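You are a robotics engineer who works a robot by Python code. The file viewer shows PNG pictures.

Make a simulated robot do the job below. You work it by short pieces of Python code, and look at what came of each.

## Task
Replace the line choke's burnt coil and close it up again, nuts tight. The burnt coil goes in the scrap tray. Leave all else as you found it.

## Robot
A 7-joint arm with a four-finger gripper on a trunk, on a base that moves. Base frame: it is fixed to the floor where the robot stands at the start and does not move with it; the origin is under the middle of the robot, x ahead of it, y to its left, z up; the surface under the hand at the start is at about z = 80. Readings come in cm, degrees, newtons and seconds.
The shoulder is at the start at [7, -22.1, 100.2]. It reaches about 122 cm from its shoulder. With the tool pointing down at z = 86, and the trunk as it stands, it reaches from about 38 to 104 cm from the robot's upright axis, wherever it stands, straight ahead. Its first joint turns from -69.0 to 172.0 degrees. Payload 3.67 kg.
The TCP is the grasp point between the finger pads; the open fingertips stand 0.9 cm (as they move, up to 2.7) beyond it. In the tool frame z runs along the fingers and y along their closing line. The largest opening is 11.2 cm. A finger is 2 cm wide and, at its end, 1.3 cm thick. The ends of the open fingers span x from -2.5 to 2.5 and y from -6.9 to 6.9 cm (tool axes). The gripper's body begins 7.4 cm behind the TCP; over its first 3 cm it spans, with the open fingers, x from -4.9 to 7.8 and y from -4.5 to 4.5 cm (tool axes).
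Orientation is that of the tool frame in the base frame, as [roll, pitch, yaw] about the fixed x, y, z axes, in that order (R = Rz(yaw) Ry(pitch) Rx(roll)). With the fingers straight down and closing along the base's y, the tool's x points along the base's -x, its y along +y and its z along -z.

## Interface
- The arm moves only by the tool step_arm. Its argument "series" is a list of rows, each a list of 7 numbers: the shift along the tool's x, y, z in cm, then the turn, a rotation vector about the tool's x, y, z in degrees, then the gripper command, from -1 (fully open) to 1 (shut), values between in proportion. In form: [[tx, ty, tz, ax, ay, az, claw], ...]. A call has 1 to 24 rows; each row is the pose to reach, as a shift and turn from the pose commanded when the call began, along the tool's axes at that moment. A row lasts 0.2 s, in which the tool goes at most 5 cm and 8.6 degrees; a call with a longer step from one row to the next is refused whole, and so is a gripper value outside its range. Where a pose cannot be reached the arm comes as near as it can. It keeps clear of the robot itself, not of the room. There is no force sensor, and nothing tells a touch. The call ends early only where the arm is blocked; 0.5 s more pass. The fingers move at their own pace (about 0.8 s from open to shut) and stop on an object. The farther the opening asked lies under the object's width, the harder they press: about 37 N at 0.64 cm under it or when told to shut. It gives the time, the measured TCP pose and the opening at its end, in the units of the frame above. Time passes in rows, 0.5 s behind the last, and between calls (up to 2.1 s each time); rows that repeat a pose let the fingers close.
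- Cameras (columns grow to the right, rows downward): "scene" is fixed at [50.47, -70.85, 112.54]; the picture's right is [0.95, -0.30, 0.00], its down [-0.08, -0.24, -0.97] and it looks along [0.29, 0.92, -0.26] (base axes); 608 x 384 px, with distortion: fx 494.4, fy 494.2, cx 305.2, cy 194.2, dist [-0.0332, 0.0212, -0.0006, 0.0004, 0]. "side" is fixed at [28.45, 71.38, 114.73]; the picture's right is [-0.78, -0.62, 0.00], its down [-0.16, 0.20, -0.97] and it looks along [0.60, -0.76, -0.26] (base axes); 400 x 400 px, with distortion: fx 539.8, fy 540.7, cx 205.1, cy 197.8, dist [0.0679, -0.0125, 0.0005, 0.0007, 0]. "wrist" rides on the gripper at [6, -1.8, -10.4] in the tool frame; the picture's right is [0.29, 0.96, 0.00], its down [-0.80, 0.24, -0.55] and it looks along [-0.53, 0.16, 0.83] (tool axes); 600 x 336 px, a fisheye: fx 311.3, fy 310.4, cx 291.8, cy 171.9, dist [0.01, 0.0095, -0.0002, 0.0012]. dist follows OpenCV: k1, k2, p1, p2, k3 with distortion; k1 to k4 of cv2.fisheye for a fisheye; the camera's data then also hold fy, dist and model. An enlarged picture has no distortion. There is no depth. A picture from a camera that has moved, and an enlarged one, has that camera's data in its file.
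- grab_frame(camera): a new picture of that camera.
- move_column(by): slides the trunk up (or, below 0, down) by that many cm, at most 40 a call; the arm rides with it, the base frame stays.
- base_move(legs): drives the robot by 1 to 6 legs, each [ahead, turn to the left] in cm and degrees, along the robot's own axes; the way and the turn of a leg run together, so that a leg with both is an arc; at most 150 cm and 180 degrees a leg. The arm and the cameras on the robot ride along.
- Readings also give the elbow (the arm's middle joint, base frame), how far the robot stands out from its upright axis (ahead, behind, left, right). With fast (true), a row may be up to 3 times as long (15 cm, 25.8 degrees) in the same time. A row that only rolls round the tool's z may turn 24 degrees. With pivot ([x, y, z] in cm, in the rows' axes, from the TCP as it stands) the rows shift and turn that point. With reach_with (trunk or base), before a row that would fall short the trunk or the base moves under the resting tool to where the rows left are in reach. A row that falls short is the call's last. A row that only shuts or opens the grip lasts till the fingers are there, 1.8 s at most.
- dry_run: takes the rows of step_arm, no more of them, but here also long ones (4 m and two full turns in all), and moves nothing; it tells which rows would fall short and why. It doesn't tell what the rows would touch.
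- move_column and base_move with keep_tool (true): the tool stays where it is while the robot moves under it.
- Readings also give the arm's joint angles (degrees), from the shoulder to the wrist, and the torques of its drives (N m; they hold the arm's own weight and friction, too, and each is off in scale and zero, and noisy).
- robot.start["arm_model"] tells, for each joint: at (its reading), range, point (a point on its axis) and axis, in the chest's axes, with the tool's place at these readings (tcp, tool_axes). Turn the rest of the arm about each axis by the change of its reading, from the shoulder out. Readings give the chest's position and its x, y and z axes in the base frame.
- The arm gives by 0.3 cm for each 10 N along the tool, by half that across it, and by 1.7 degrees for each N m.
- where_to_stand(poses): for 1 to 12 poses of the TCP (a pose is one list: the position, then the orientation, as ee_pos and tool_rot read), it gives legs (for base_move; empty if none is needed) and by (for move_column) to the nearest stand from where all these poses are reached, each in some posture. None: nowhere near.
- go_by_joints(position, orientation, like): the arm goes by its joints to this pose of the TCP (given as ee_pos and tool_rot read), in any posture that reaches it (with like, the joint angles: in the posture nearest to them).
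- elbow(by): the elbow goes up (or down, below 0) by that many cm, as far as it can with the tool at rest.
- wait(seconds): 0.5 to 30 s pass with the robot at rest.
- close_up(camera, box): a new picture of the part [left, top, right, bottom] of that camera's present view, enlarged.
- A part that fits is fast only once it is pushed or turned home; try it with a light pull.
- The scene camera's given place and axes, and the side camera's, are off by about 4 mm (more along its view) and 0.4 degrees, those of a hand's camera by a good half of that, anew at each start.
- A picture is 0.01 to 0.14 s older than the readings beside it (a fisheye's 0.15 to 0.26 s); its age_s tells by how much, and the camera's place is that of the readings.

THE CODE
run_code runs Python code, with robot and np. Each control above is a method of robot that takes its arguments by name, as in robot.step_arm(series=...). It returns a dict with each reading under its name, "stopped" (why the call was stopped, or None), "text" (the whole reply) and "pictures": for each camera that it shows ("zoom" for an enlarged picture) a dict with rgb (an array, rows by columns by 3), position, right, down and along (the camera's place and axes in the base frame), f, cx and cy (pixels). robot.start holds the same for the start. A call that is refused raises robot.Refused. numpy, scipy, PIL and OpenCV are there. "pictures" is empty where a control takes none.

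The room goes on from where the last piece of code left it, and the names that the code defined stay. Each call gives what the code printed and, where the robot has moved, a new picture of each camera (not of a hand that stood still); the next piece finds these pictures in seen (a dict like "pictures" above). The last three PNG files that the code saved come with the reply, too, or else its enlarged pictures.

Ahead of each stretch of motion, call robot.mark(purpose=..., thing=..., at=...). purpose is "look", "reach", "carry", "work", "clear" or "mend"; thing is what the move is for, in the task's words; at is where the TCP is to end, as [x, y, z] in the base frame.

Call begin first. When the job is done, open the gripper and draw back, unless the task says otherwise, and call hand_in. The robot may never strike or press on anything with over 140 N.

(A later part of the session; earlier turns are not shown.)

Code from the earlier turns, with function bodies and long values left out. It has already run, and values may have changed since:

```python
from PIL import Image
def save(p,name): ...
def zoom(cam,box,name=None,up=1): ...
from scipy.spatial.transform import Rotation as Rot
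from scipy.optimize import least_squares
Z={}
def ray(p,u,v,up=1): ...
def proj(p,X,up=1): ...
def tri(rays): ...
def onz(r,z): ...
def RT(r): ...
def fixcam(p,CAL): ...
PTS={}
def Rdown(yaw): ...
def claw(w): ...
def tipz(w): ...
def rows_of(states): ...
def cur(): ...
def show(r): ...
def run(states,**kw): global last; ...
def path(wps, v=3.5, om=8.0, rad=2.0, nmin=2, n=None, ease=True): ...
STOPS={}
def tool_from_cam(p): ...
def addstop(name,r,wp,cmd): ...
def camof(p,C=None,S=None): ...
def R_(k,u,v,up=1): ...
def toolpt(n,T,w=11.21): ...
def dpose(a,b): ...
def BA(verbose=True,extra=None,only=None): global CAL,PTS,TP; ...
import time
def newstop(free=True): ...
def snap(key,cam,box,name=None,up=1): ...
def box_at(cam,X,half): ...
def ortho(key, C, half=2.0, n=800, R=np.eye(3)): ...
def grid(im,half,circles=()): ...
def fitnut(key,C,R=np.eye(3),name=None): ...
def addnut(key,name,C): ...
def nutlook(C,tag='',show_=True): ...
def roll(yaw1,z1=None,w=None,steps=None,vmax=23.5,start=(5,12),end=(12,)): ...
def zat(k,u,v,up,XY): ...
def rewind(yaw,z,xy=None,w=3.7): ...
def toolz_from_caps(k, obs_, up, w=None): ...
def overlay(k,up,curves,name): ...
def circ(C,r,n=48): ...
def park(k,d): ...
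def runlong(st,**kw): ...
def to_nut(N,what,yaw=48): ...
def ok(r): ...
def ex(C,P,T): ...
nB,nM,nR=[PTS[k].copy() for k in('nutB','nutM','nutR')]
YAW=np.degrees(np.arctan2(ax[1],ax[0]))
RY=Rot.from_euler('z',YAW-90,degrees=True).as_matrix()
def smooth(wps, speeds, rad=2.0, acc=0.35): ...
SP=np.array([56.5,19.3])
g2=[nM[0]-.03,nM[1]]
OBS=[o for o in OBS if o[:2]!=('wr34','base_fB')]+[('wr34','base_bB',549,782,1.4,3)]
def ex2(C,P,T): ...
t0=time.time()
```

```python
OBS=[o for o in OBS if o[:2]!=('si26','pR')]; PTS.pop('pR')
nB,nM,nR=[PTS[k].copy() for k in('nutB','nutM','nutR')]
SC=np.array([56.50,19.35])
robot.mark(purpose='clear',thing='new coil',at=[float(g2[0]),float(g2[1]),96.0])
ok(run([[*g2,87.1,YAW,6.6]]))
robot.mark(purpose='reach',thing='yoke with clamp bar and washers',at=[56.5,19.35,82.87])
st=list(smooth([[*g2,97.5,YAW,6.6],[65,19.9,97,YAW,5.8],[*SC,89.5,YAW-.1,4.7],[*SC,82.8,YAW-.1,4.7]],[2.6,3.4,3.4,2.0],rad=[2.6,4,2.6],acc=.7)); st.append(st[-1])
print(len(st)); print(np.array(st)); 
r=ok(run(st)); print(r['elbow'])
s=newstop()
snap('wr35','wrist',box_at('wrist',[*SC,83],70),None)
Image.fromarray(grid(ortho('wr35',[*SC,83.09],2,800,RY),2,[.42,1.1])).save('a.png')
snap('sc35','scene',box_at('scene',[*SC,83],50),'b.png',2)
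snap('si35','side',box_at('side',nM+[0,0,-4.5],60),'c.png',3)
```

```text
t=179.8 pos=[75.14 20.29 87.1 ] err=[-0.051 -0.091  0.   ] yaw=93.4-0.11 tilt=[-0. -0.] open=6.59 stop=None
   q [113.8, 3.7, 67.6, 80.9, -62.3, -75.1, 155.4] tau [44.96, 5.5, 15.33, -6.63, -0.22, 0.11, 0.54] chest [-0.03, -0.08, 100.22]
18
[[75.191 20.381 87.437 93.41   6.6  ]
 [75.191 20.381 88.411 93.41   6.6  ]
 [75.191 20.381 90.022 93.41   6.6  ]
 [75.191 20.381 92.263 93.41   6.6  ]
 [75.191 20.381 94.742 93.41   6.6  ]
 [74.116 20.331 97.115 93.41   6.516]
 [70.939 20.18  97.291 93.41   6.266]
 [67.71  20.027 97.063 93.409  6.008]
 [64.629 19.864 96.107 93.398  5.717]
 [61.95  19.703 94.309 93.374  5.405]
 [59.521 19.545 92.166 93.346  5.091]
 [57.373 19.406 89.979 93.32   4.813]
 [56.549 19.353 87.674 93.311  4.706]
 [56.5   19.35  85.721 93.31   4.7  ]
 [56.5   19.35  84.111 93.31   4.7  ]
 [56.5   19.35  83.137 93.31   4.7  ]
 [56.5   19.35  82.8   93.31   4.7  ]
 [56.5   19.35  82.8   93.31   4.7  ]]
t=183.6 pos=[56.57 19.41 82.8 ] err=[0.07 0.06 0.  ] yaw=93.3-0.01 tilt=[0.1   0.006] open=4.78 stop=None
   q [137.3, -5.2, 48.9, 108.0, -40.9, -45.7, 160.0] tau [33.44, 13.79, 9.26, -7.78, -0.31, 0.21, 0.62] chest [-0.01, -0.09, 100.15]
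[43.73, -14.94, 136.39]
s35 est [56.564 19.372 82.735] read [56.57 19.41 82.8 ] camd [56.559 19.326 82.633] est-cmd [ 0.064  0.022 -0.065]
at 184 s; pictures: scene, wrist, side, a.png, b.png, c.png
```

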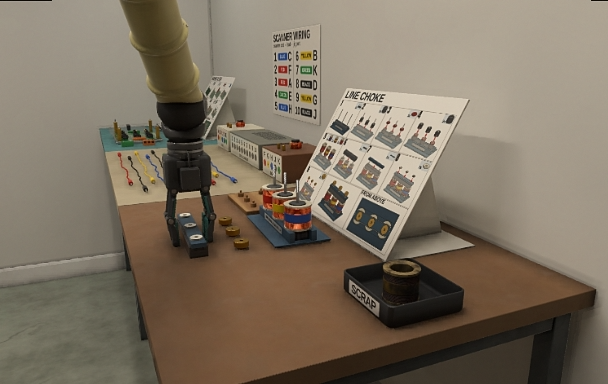

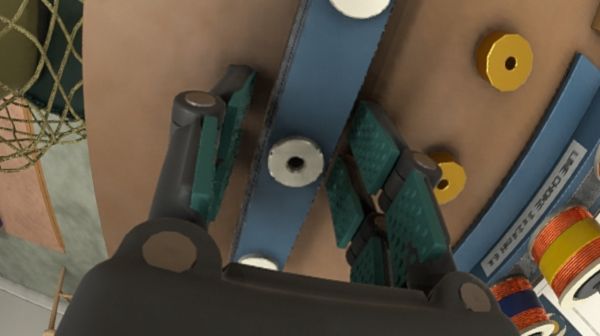

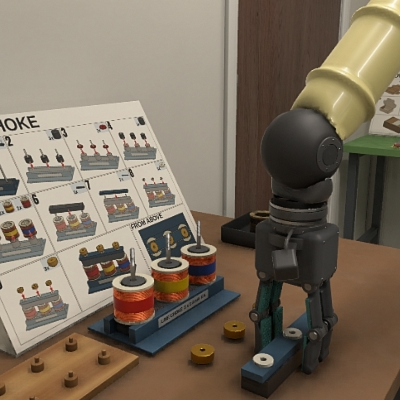

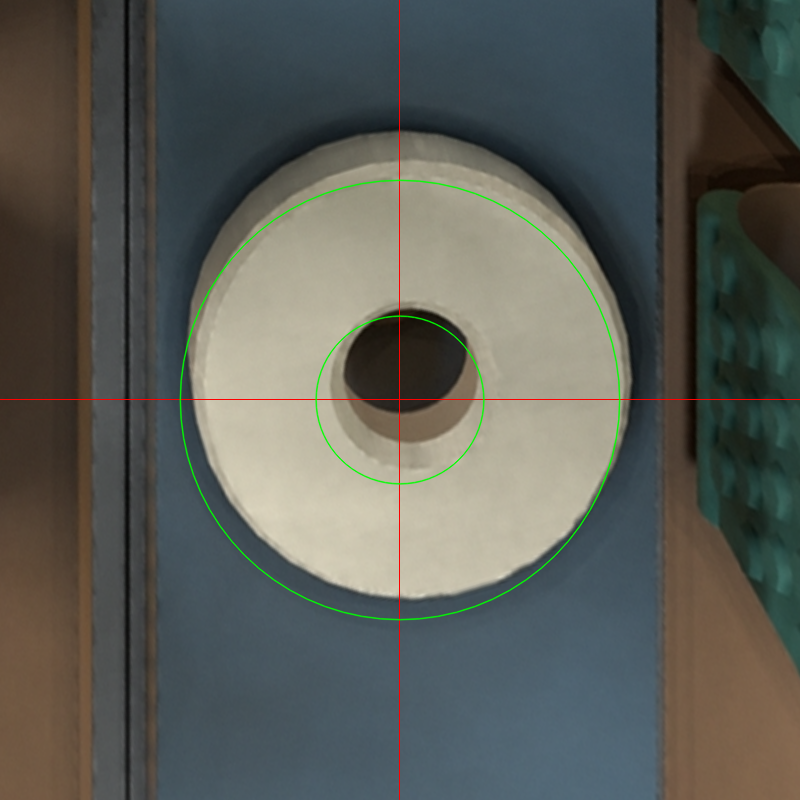

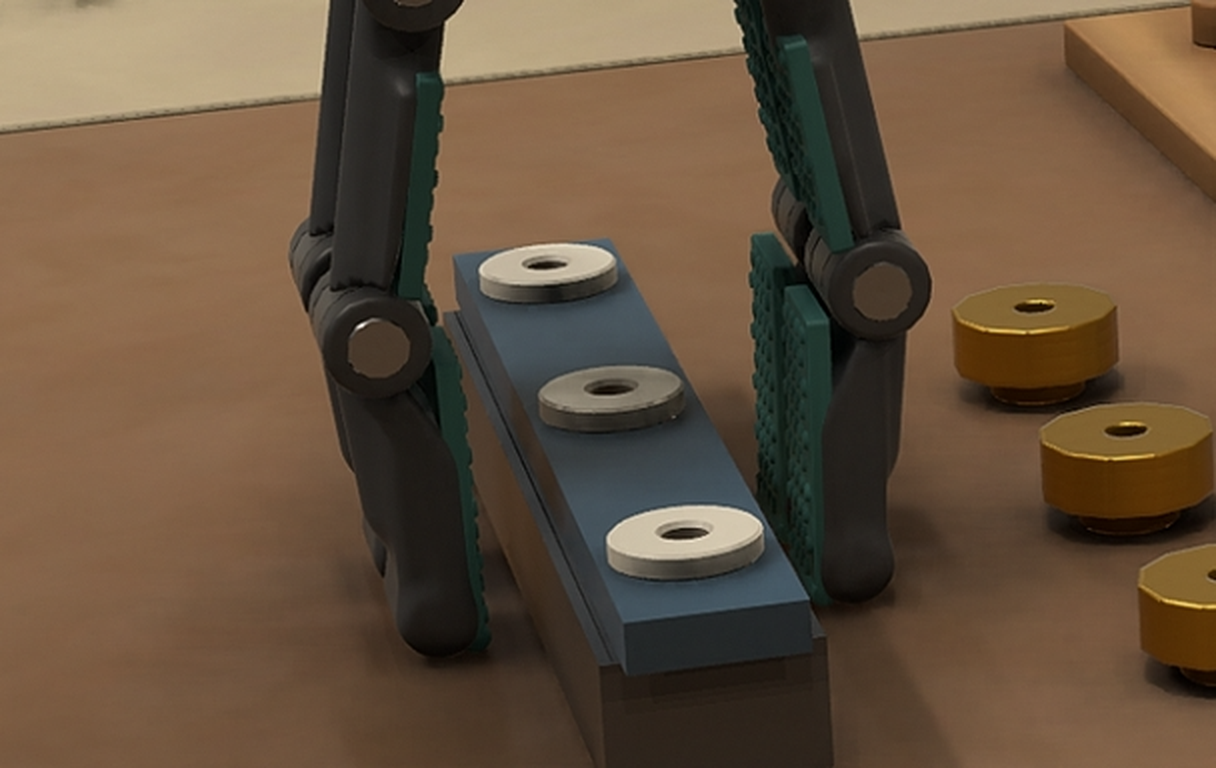

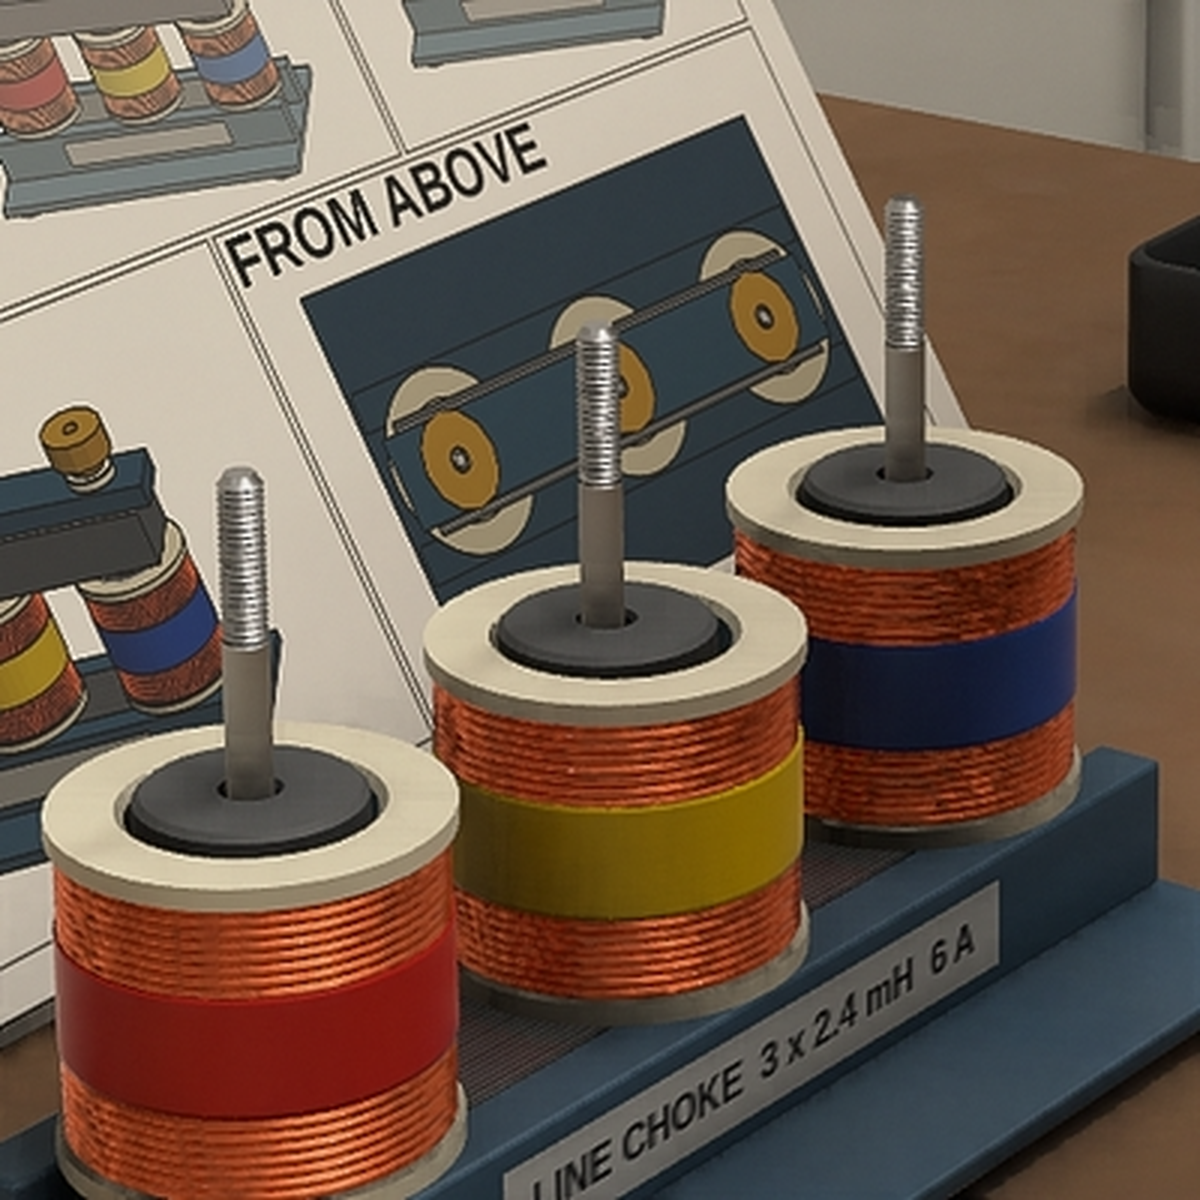

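```python
g=SC+[.03,.01]; Y3=YAW-.05
ok(run([[*g,82.82,Y3,3.9],[*g,82.82,Y3,0]]))
robot.mark(purpose='carry',thing='yoke with clamp bar and washers',at=[float(nM[0]),float(nM[1]),90.25])
g2=np.array([nM[0]-.03,nM[1]-.04])
st=list(smooth([[*g,84.0,Y3,0],[*g,89.5,Y3,0],[64,19.8,97.3,Y3,0],[*g2,97.6,Y3,0],[*g2,94.95,Y3,0]],[.8,1.8,2.2,2.2,1.0],rad=[.4,2.5,4,1.3],acc=.42)); st.append(st[-1])
print(len(st)); print(np.array(st)[:,:3])
if len(st)<=24:
    r=ok(run(st)); print(r['elbow'])
    s=newstop(False)
    snap('sc36','scene',box_at('scene',nM+[0,0,1],50),'a.png',2)
    snap('si36','side',box_at('side',nM+[0,0,1],60),'b.png',3)
    snap('wr36','wrist',[200,0,400,200],'c.png',1.6)
```

```text
t=184.7 pos=[56.56 19.42 82.82] err=[0.03 0.06 0.  ] yaw=93.4-0.06 tilt=[0.1   0.006] open=3.21 stop=None
   q [137.9, -5.7, 48.3, 108.0, -39.7, -45.1, 159.1] tau [34.23, 15.18, 9.0, -9.22, -0.16, 0.8, 0.77] chest [-0.01, -0.08, 100.15]
20
[[56.53  19.36  83.05 ]
 [56.53  19.36  83.699]
 [56.53  19.36  84.764]
 [56.53  19.36  86.249]
 [56.623 19.365 88.102]
 [57.362 19.409 90.128]
 [58.754 19.491 91.822]
 [60.274 19.581 93.409]
 [61.817 19.671 94.974]
 [63.601 19.77  96.248]
 [65.634 19.876 97.067]
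 [67.801 19.983 97.396]
 [69.998 20.088 97.461]
 [72.169 20.192 97.519]
 [74.011 20.281 97.563]
 [75.123 20.334 96.853]
 [75.203 20.338 95.83 ]
 [75.203 20.338 95.18 ]
 [75.203 20.338 94.95 ]
 [75.203 20.338 94.95 ]]
t=189.6 pos=[75.18 20.47 94.95] err=[-0.023  0.132  0.   ] yaw=93.4-0.06 tilt=[0.1   0.006] open=3.21 stop=None
   q [133.2, -5.5, 46.9, 78.6, -32.3, -66.3, 139.6] tau [47.75, 16.56, 9.72, -16.28, -0.43, 0.45, 0.56] chest [0.15, -0.02, 100.09]
[46.19, -14.62, 133.6]
s36 est [75.191 20.474 94.95 ] read [75.18 20.47 94.95] camd [75.203 20.485 94.946] est-cmd [-0.012  0.136 -0.   ]
at 190 s; pictures: scene, wrist, side, a.png, b.png, c.png
```

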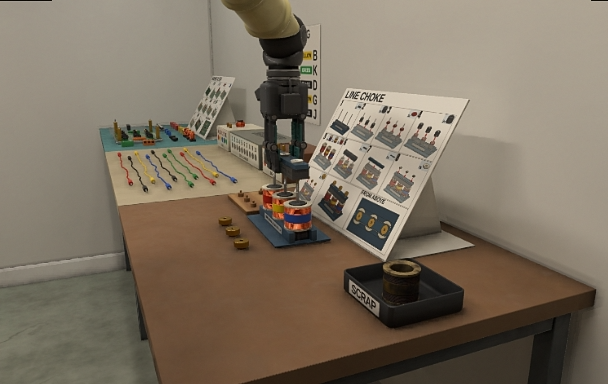

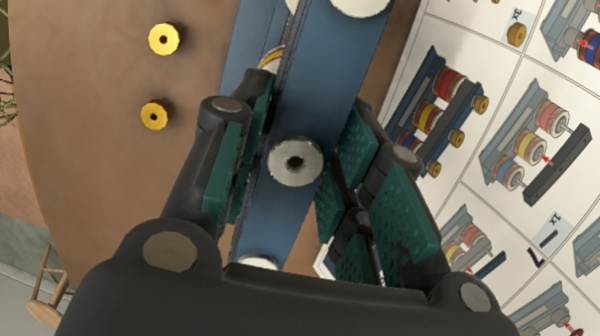

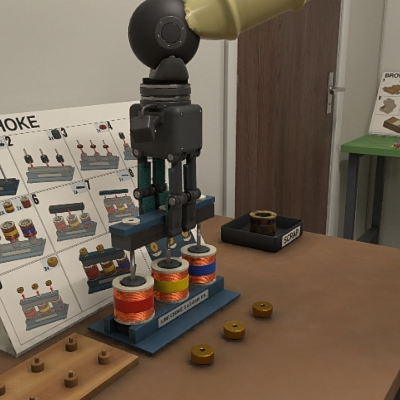

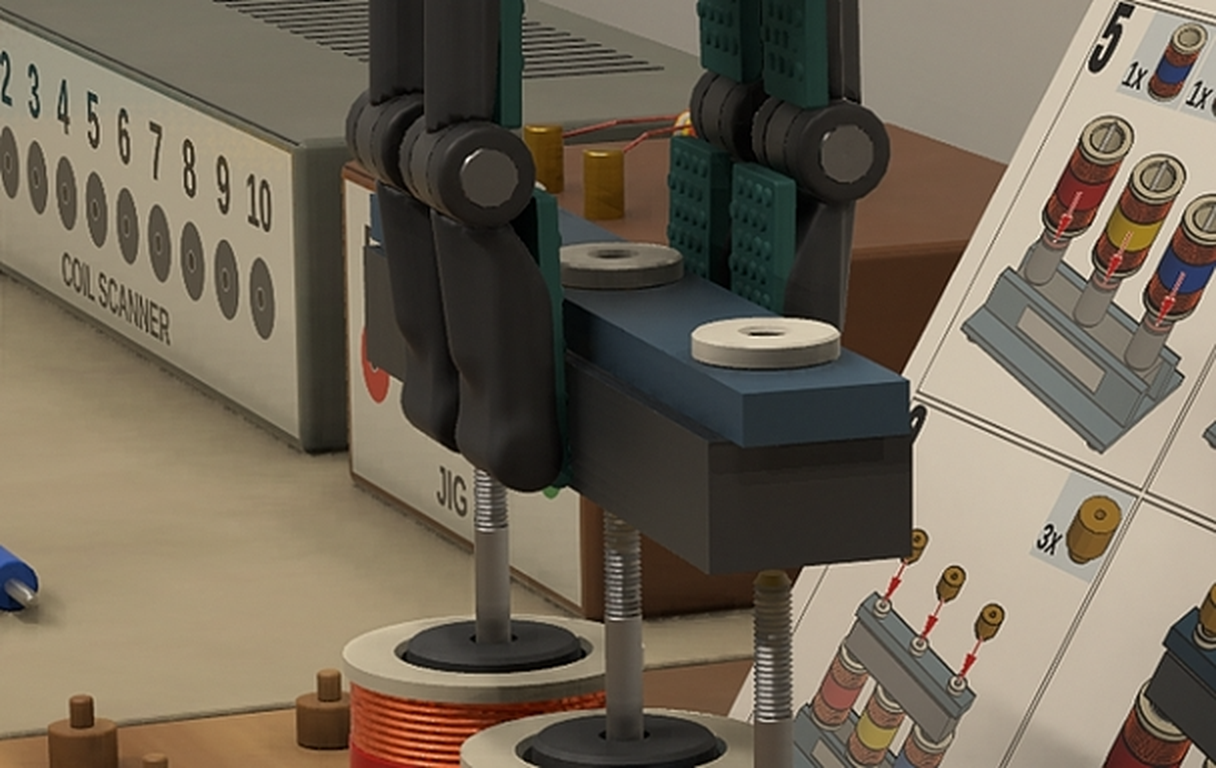

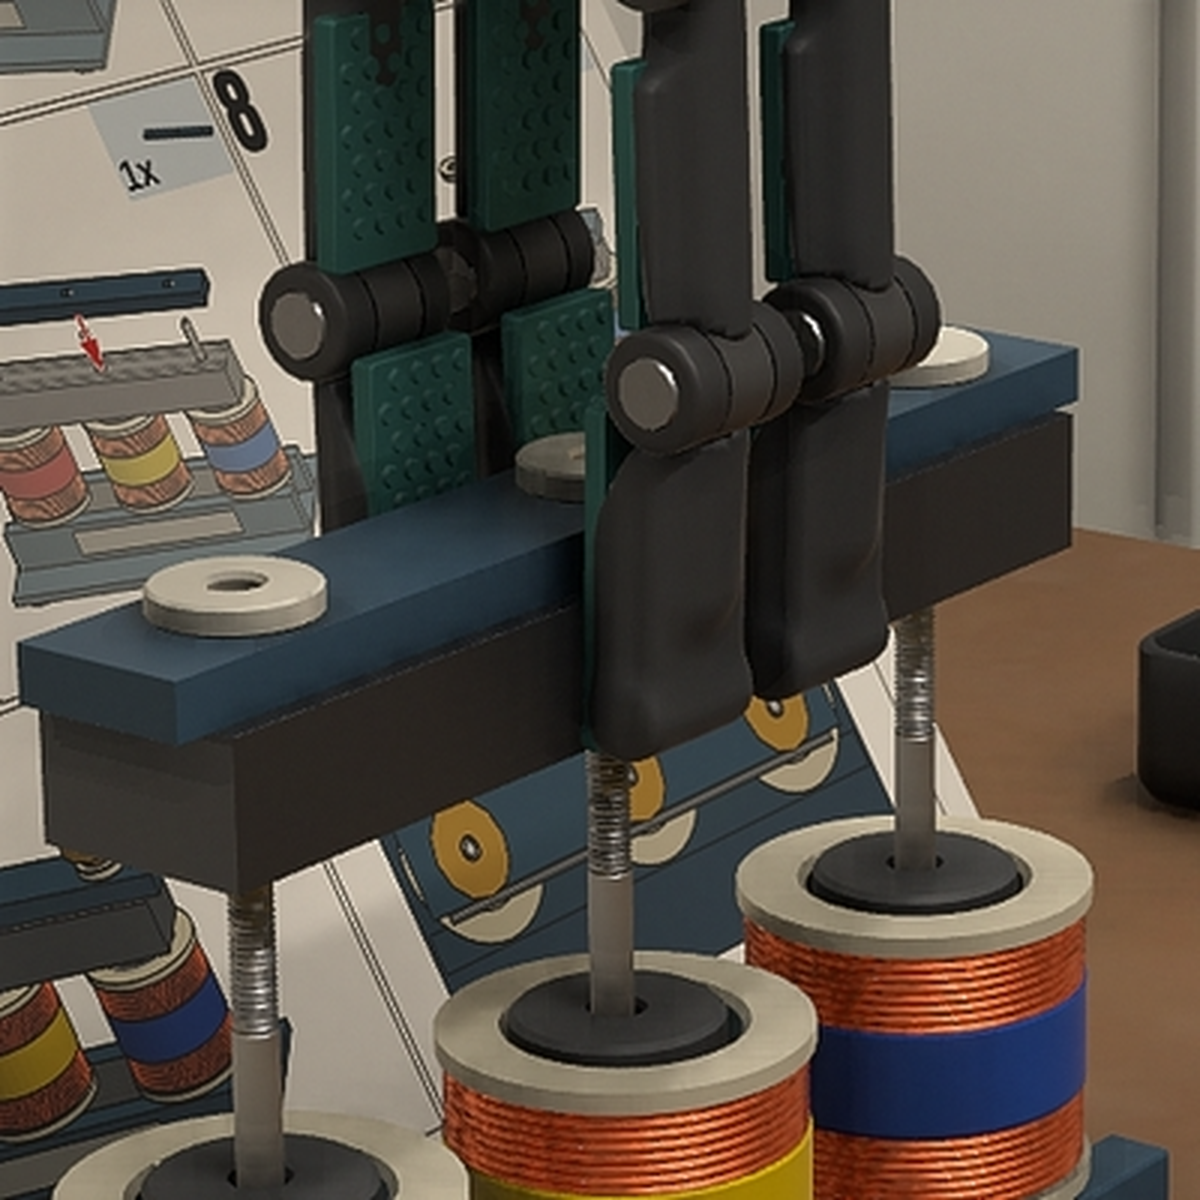

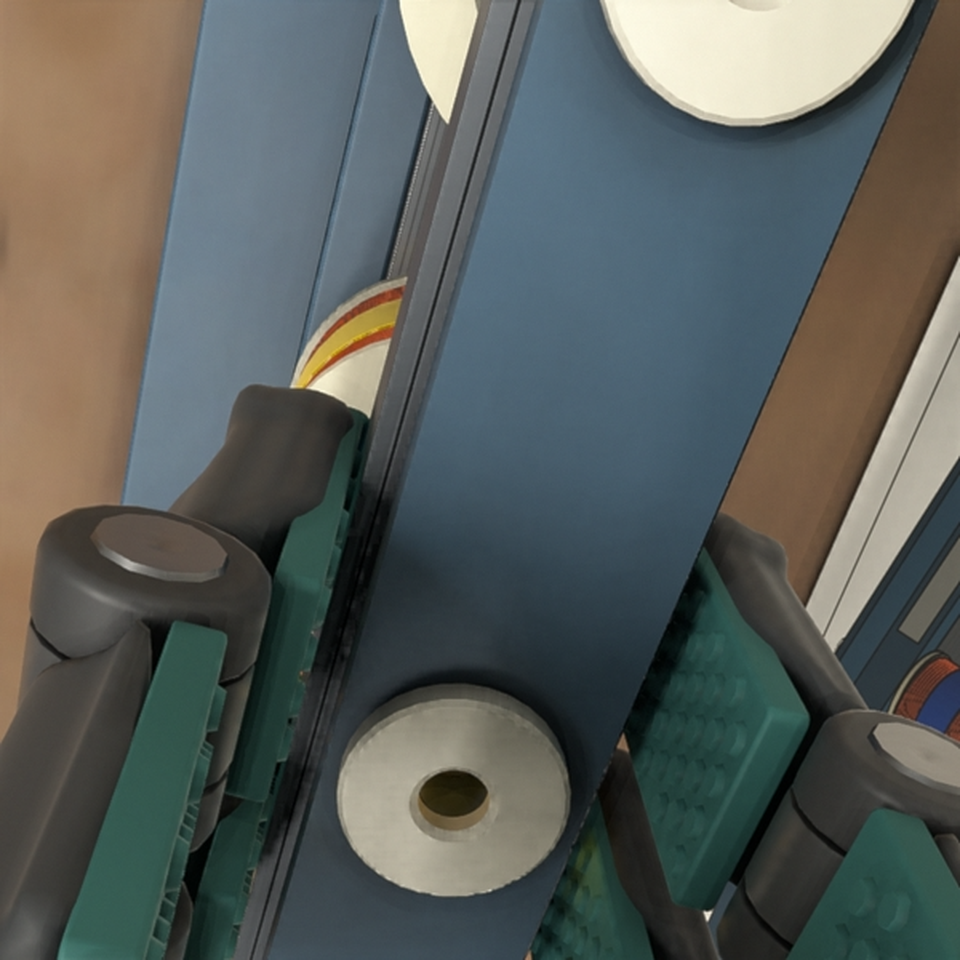

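```python
# stack model in its own frame: x across (+ = back), y along (+ = red end), z from the yoke's underside
MOD={'y_fB_t':(-1.6,-8.8,2),'y_fB_b':(-1.6,-8.8,0),'y_bB_t':(1.6,-8.8,2),'y_bB_b':(1.6,-8.8,0),'y_fR_t':(-1.6,8.8,2),'y_fR_b':(-1.6,8.8,0),'y_bR_b':(1.6,8.8,0),
 'b_fB':(-1.3,-9.4,2.8),'b_bB':(1.3,-9.4,2.8),'b_fR':(-1.3,9.4,2.8),'b_bR':(1.3,9.4,2.8),'wB':(-.045,-6.94,3.2),'wM':(-.05,.04,3.2),'wR':(-.05,7.05,3.2)}
def fitstack(ob,x0):
    def f(x):
        R=RY@Rot.from_rotvec(np.radians(x[3:])).as_matrix()
        return np.concatenate([proj(camof(Z[k]),R@np.array(MOD[n])+x[:3],up)[0]-[u,v] for k,n,u,v,up in ob]+[x[3:5]/.3])
    s=least_squares(f,[*x0,0,0,0],loss='soft_l1',f_scale=2)
    print('centre',s.x[:3],'off rods (across, along)',(RY.T@(s.x[:3]-PTS['rodM'])),'rot',s.x[3:],'rms',np.sqrt(np.mean(s.fun**2))); return s
fitstack([('sc36','y_fB_t',709,442,2),('sc36','y_fB_b',709,573,2),('sc36','y_bB_b',912,555,2),('sc36','b_fB',743,393,2),('sc36','b_bB',909,379,2),('sc36','b_fR',371,196,2),('sc36','y_fR_t',364,247,2),('sc36','wB',765,330,2),('sc36','wM',612,254,2),
 ('si36','b_fR',178,681,3),('si36','b_bR',18,644,3),('si36','b_fB',1077,347,3),('si36','y_fR_t',235,738,3),('si36','y_fR_b',238,895,3),('si36','y_fB_b',1072,545,3),('si36','y_fB_t',1072,413,3),('si36','y_bR_b',46,842,3),('si36','wR',235,581,3)],[75.2,20.4,92])
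print('reference: the same fit on the start pictures')
fitstack([('sc_top','y_fB_t',636,444,2),('sc_top','y_fB_b',636,573,2),('sc_top','y_bB_b',831,549,2),('sc_top','b_fB',666,399,2),('sc_top','b_bB',827,381,2),('sc_top','b_fR',302,153,2),('sc_top','y_fR_t',297,205,2),
 ('si_top','b_fR',200,656,3),('si_top','b_bR',36,605,3),('si_top','b_fB',1128,239,3),('si_top','y_fR_t',259,711,3),('si_top','y_fR_b',261,876,3),('si_top','y_fB_b',1121,443,3),('si_top','y_fB_t',1121,308,3)],[75.2,20.4,87.4]);
```

```text
centre [75.25  20.469 92.089] off rods (across, along) [0.02  0.092 0.478] rot [-0.116 -0.075  0.067] rms 1.0759510164666477
reference: the same fit on the start pictures
centre [75.249 20.364 87.401] off rods (across, along) [ 0.013 -0.013 -4.21 ] rot [-0.026 -0.395  0.098] rms 1.231607644476246
at 190 s; pictures: none, as the robot has not moved
```

```python
g3=g2+[0,-.10]
r=ok(run([[*g3,z,Y3,0] for z in (94.82,94.65,94.48,94.3,94.1,93.9,93.7,93.6)]))
s=newstop(False)
snap('sc37','scene',box_at('scene',nM+[0,0,0],50),'a.png',2)
snap('si37','side',box_at('side',nM+[0,0,0],60),'b.png',3)
```

```text
t=191.5 pos=[75.23 20.19 93.6 ] err=[ 0.027 -0.048  0.   ] yaw=93.4-0.06 tilt=[0.2   0.012] open=3.21 stop=None
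   q [132.4, -5.3, 46.9, 79.2, -33.2, -65.3, 140.2] tau [46.42, 15.11, 9.91, -15.06, -0.21, 0.32, 0.6] chest [0.15, -0.03, 100.13]
s37 est [75.2   20.241 93.596] read [75.23 20.19 93.6 ] camd [75.15  20.329 93.582] est-cmd [-0.003  0.003 -0.004]
at 192 s; pictures: scene, wrist, side, a.png, b.png
```

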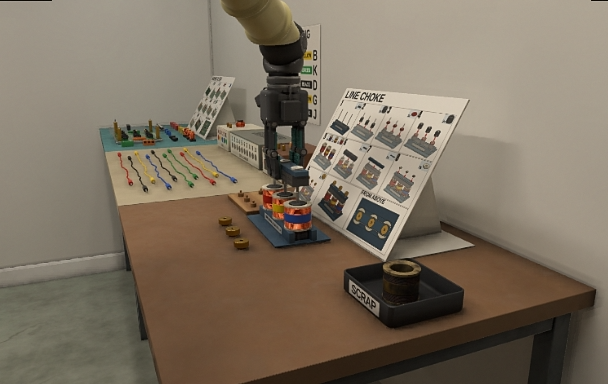

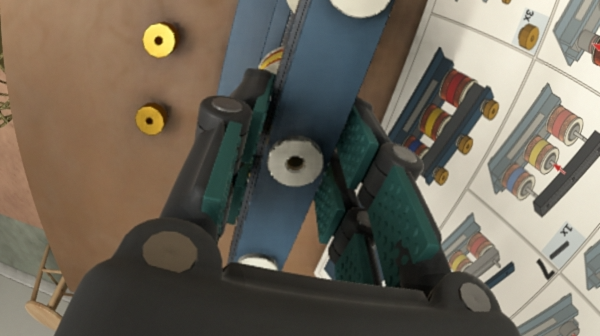

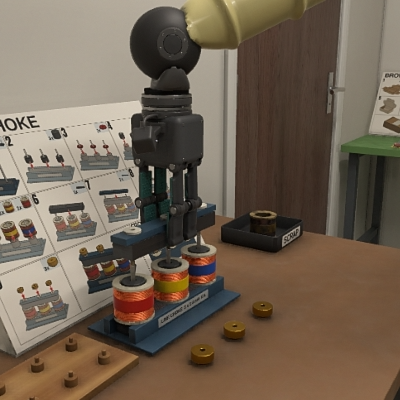

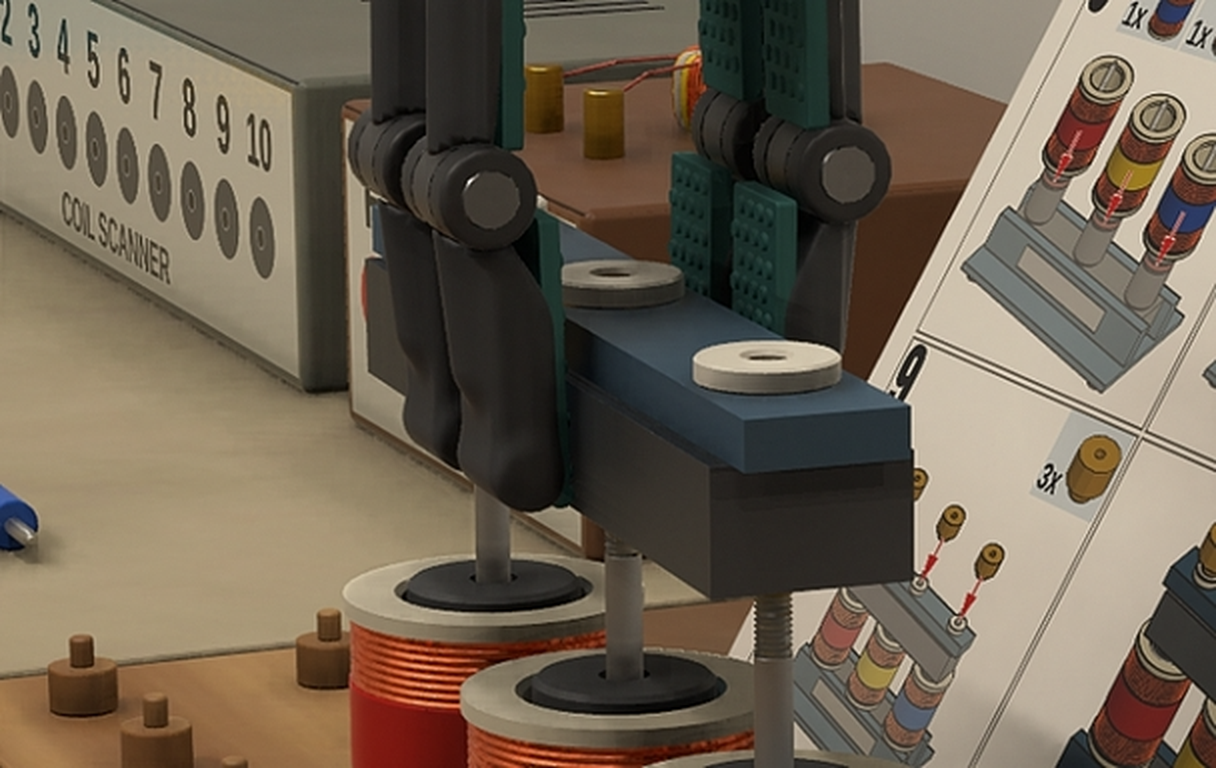

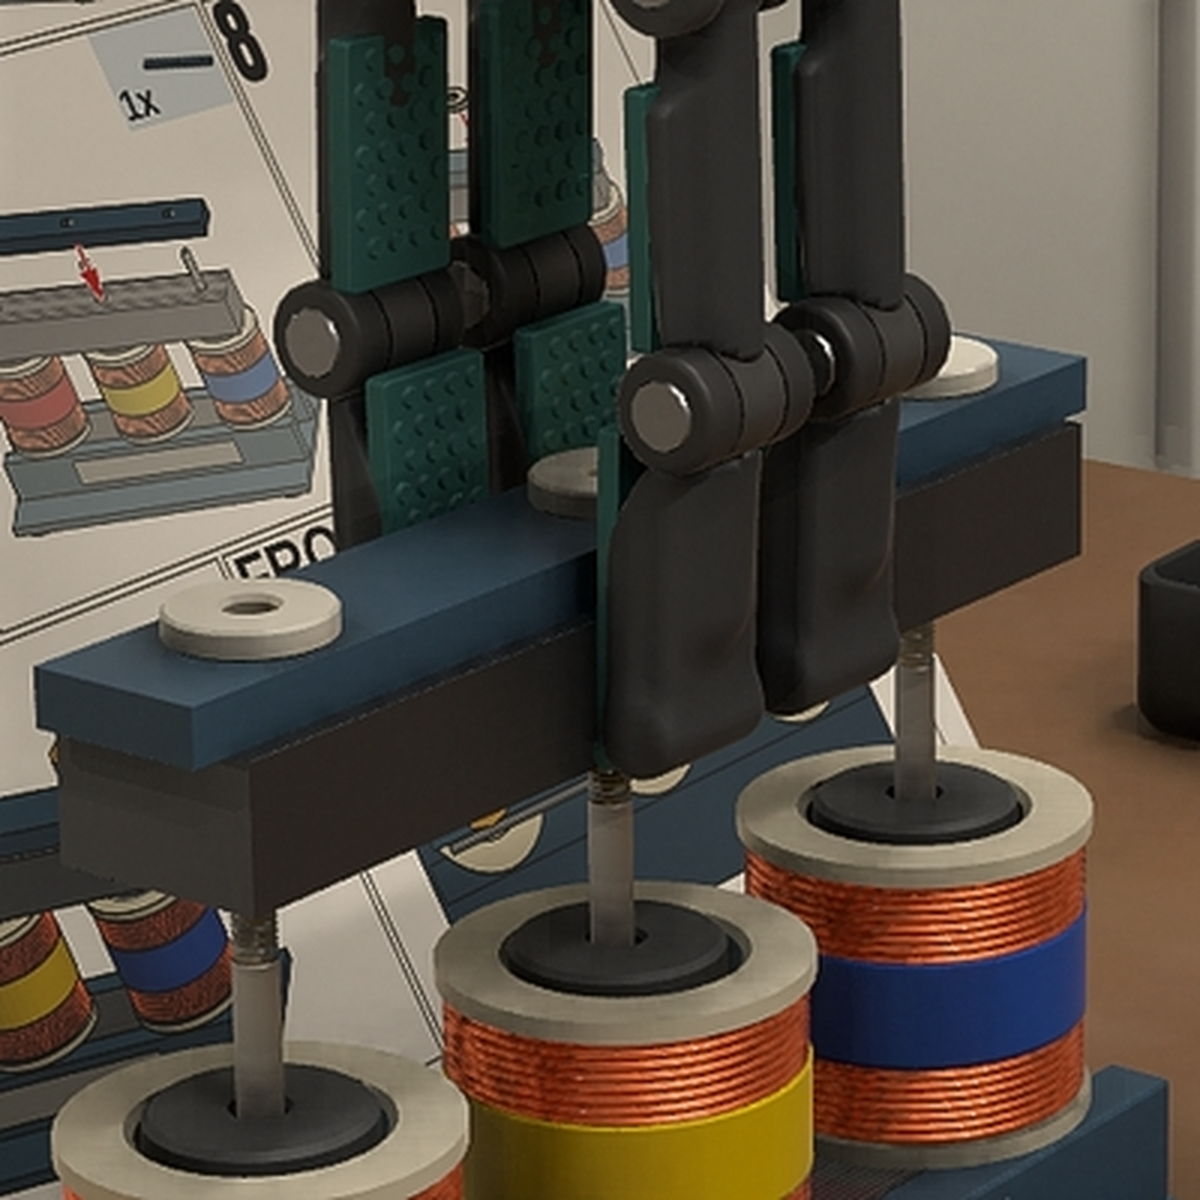

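```python
fitstack([('sc37','y_fB_t',711,468,2),('sc37','y_fB_b',711,599,2),('sc37','y_bB_b',913,580,2),('sc37','b_fB',745,420,2),('sc37','b_bB',910,404,2),('sc37','b_fR',373,209,2),('sc37','y_fR_t',367,260,2),('sc37','wB',767,354,2),('sc37','wM',613,271,2),
 ('si37','b_fR',193,707,3),('si37','b_bR',35,666,3),('si37','b_fB',1086,358,3),('si37','y_fR_t',250,764,3),('si37','y_fR_b',252,919,3),('si37','y_fB_b',1080,553,3),('si37','y_fB_t',1081,424,3),('si37','y_bR_b',61,863,3),('si37','wR',251,604,3)],[75.2,20.4,91]);
```

```text
centre [75.23  20.299 90.849] off rods (across, along) [-0.01  -0.077 -0.762] rot [-0.069 -0.263  0.013] rms 1.2549051936403401
at 192 s; pictures: none, as the robot has not moved
```

```python
g4=g3+[.04,.06]
r=ok(run([[*g4,z,Y3,0] for z in (93.45,93.2,92.9,92.6,92.35,92.1,91.85,91.6,91.4,91.2,91.0,90.75,90.5,90.3,90.15,90.08,90.08)]))
s=newstop(False)
snap('sc38','scene',box_at('scene',nM+[0,0,-2],50),'a.png',2)
snap('si38','side',box_at('side',nM+[0,0,-2],60),'b.png',3)
snap('wr38','wrist',[200,0,400,200],'c.png',1.6)
```

```text
t=195.0 pos=[75.38 20.42 90.23] err=[0.137 0.122 0.15 ] yaw=93.4+0.04 tilt=[-0. -0.] open=3.21 stop=None
   q [130.5, -5.8, 46.0, 80.1, -34.4, -62.7, 141.0] tau [46.97, 14.14, 9.11, -12.95, -0.41, 0.45, 0.61] chest [0.13, -0.03, 100.12]
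s38 est [75.297 20.456 90.209] read [75.38 20.42 90.23] camd [75.171 20.512 90.177] est-cmd [0.054 0.158 0.129]
at 195 s; pictures: scene, wrist, side, a.png, b.png, c.png
```

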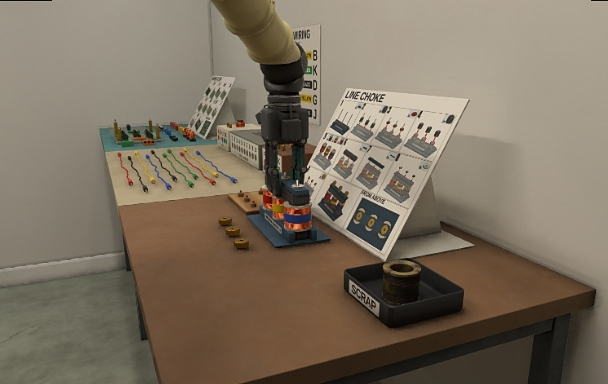

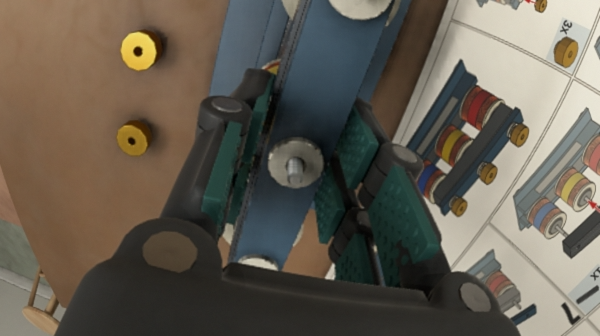

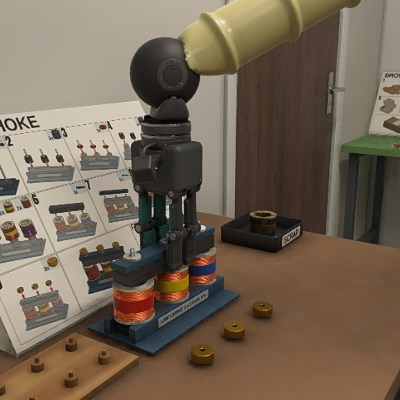

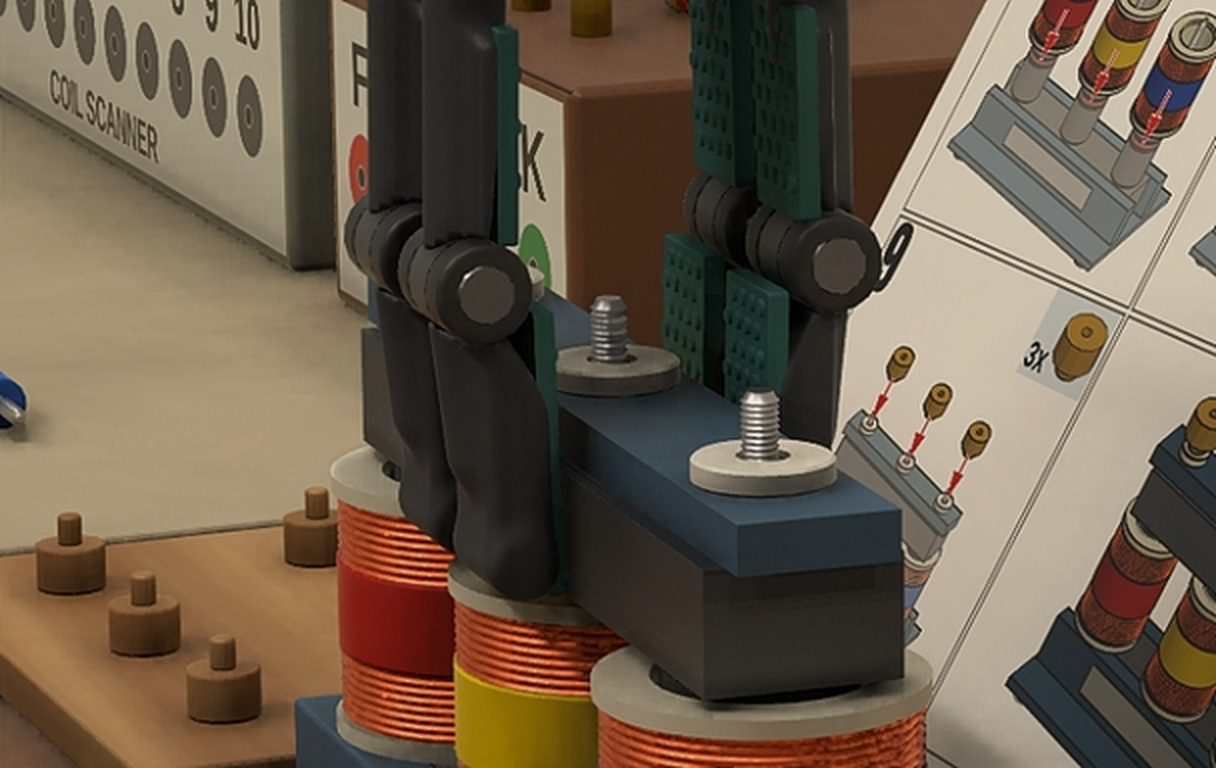

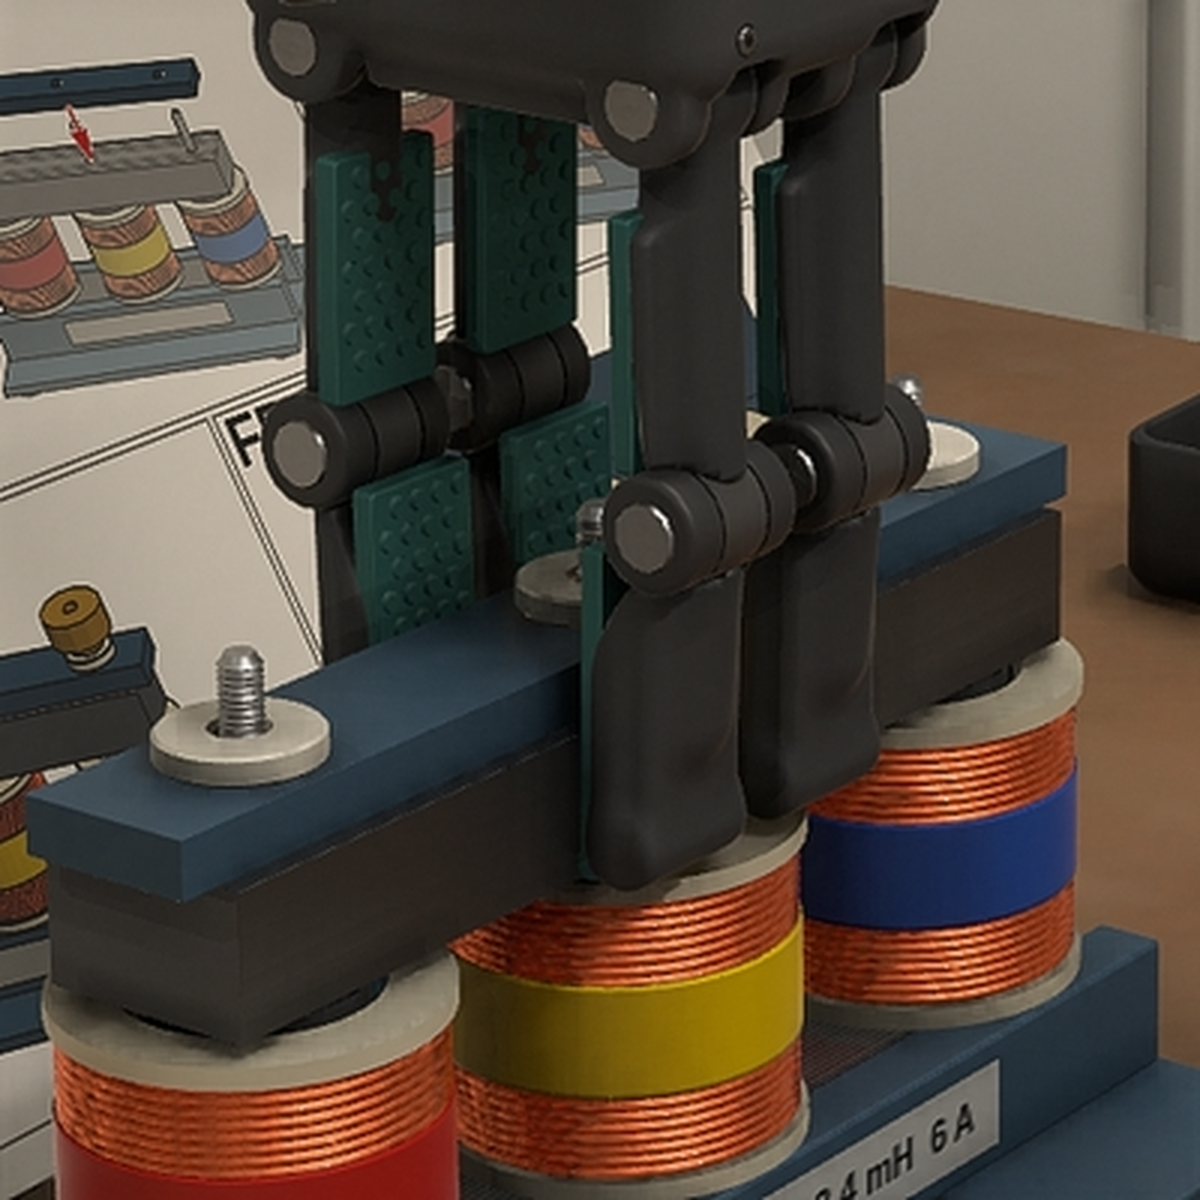

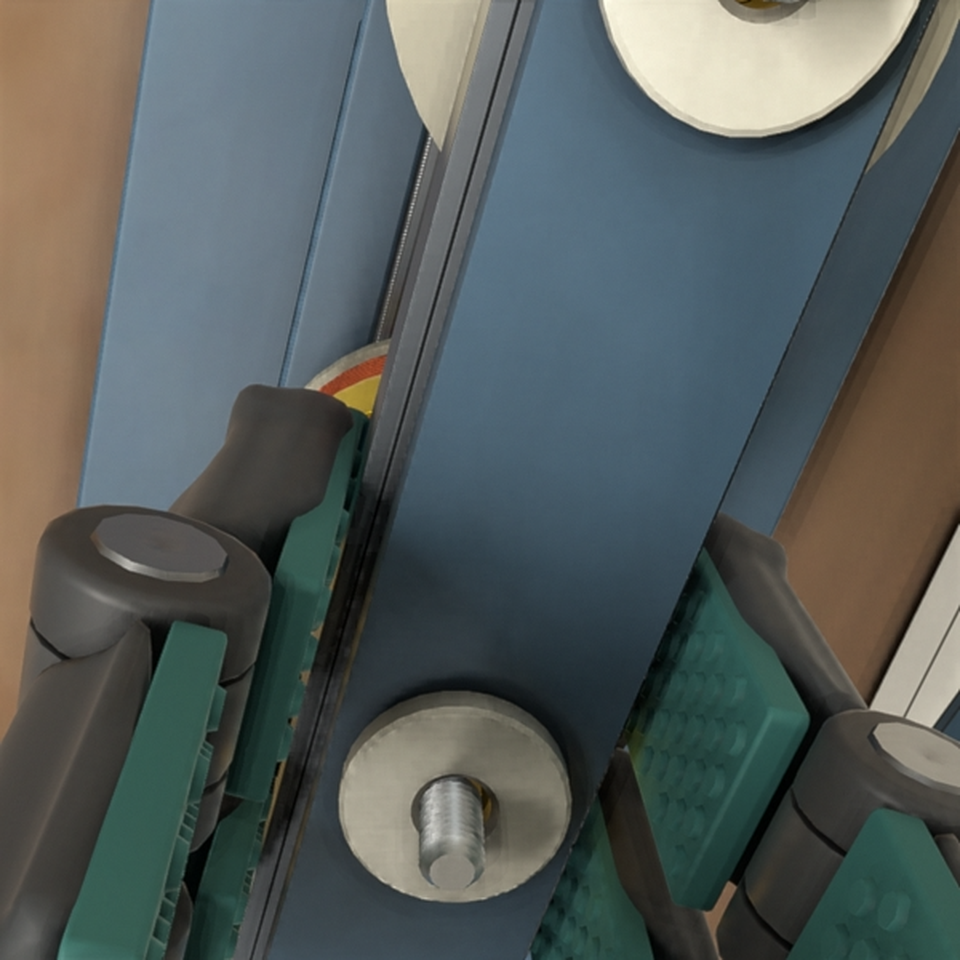

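```python
robot.mark(purpose='clear',thing='yoke with clamp bar and washers',at=[float(g4[0]),float(g4[1]),95.0])
ok(run([[*g4,90.15,Y3,4.7]]))
pM=PTS['pM'].copy(); pB=PTS['pB'].copy()
robot.mark(purpose='reach',thing='middle nut',at=[float(pM[0]),float(pM[1]),82.83])
st=list(smooth([[*g4,96.8,Y3,4.7],[pM[0]+1,pM[1],96.3,Y3+58,4.2],[*pM[:2],86.0,210,4.0],[*pM[:2],82.78,212,4.0]],[2.0,2.4,2.4,1.6],rad=[1.8,4.5,1.5],acc=.7)); st.append(st[-1])
print(len(st)); print(np.array(st))
r=ok(run(st)); print(r['elbow'])
c1,c2,ph=nutlook(pM)
snap('sc39','scene',box_at('scene',nM+[0,0,-2],50),'b.png',2)
snap('si39','side',box_at('side',[64,24,81],50),'c.png',2.5)
```

```text
t=195.6 pos=[75.21 20.38 90.26] err=[-0.033  0.082  0.11 ] yaw=93.4-0.06 tilt=[0.188 0.211] open=4.69 stop=None
   q [130.6, -5.8, 45.9, 80.3, -34.3, -62.6, 140.9] tau [41.64, 11.37, 8.04, -11.76, -0.25, 0.27, 0.55] chest [0.11, -0.04, 100.13]
23
[[ 75.243  20.298  90.499  93.36    4.7  ]
 [ 75.243  20.298  91.506  93.36    4.7  ]
 [ 75.243  20.298  93.17   93.36    4.7  ]
 [ 75.24   20.298  95.112  93.378   4.7  ]
 [ 74.423  20.262  96.733  98.209   4.658]
 [ 73.078  20.201  96.69  106.164   4.59 ]
 [ 71.733  20.141  96.621 114.119   4.521]
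 [ 70.388  20.081  96.552 122.074   4.452]
 [ 69.043  20.021  96.484 130.029   4.384]
 [ 67.711  19.962  96.4   137.984   4.316]
 [ 66.602  19.913  96.072 145.939   4.255]
 [ 65.805  19.881  95.402 153.894   4.205]
 [ 65.32   19.863  94.389 161.849   4.166]
 [ 65.121  19.86   93.06  169.804   4.137]
 [ 64.986  19.86   91.663 177.759   4.11 ]
 [ 64.85   19.86   90.266 185.714   4.083]
 [ 64.714  19.86   88.869 193.668   4.056]
 [ 64.579  19.86   87.471 201.623   4.029]
 [ 64.456  19.86   85.803 209.06    4.004]
 [ 64.436  19.86   84.136 211.158   4.   ]
 [ 64.436  19.86   83.129 211.783   4.   ]
 [ 64.436  19.86   82.78  212.      4.   ]
 [ 64.436  19.86   82.78  212.      4.   ]]
t=200.3 pos=[64.33 19.92 82.81] err=[-0.106  0.06   0.03 ] yaw=212.0+0.00 tilt=[-0.223 -0.021] open=3.98 stop=None
   q [118.3, 4.7, 63.6, 97.7, -62.2, -65.5, 48.0] tau [41.27, 6.28, 14.56, -4.79, -0.22, 0.3, 0.7] chest [0.06, 0.02, 100.31]
[53.46, -23.2, 123.47]
s39 est [64.354 19.906 82.808] read [64.33 19.92 82.81] camd [64.375 19.88  82.796] est-cmd [-0.082  0.046  0.028]
  nut at given z: [64.382 19.744 81.408] tool [ 0.055 -0.155  1.4  ] | by size: [64.278 19.622 81.705] tool [ 0.21  -0.202  1.103] phase 9.5 q 0.96
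at 200 s; pictures: scene, wrist, side, a.png, b.png, c.png
```

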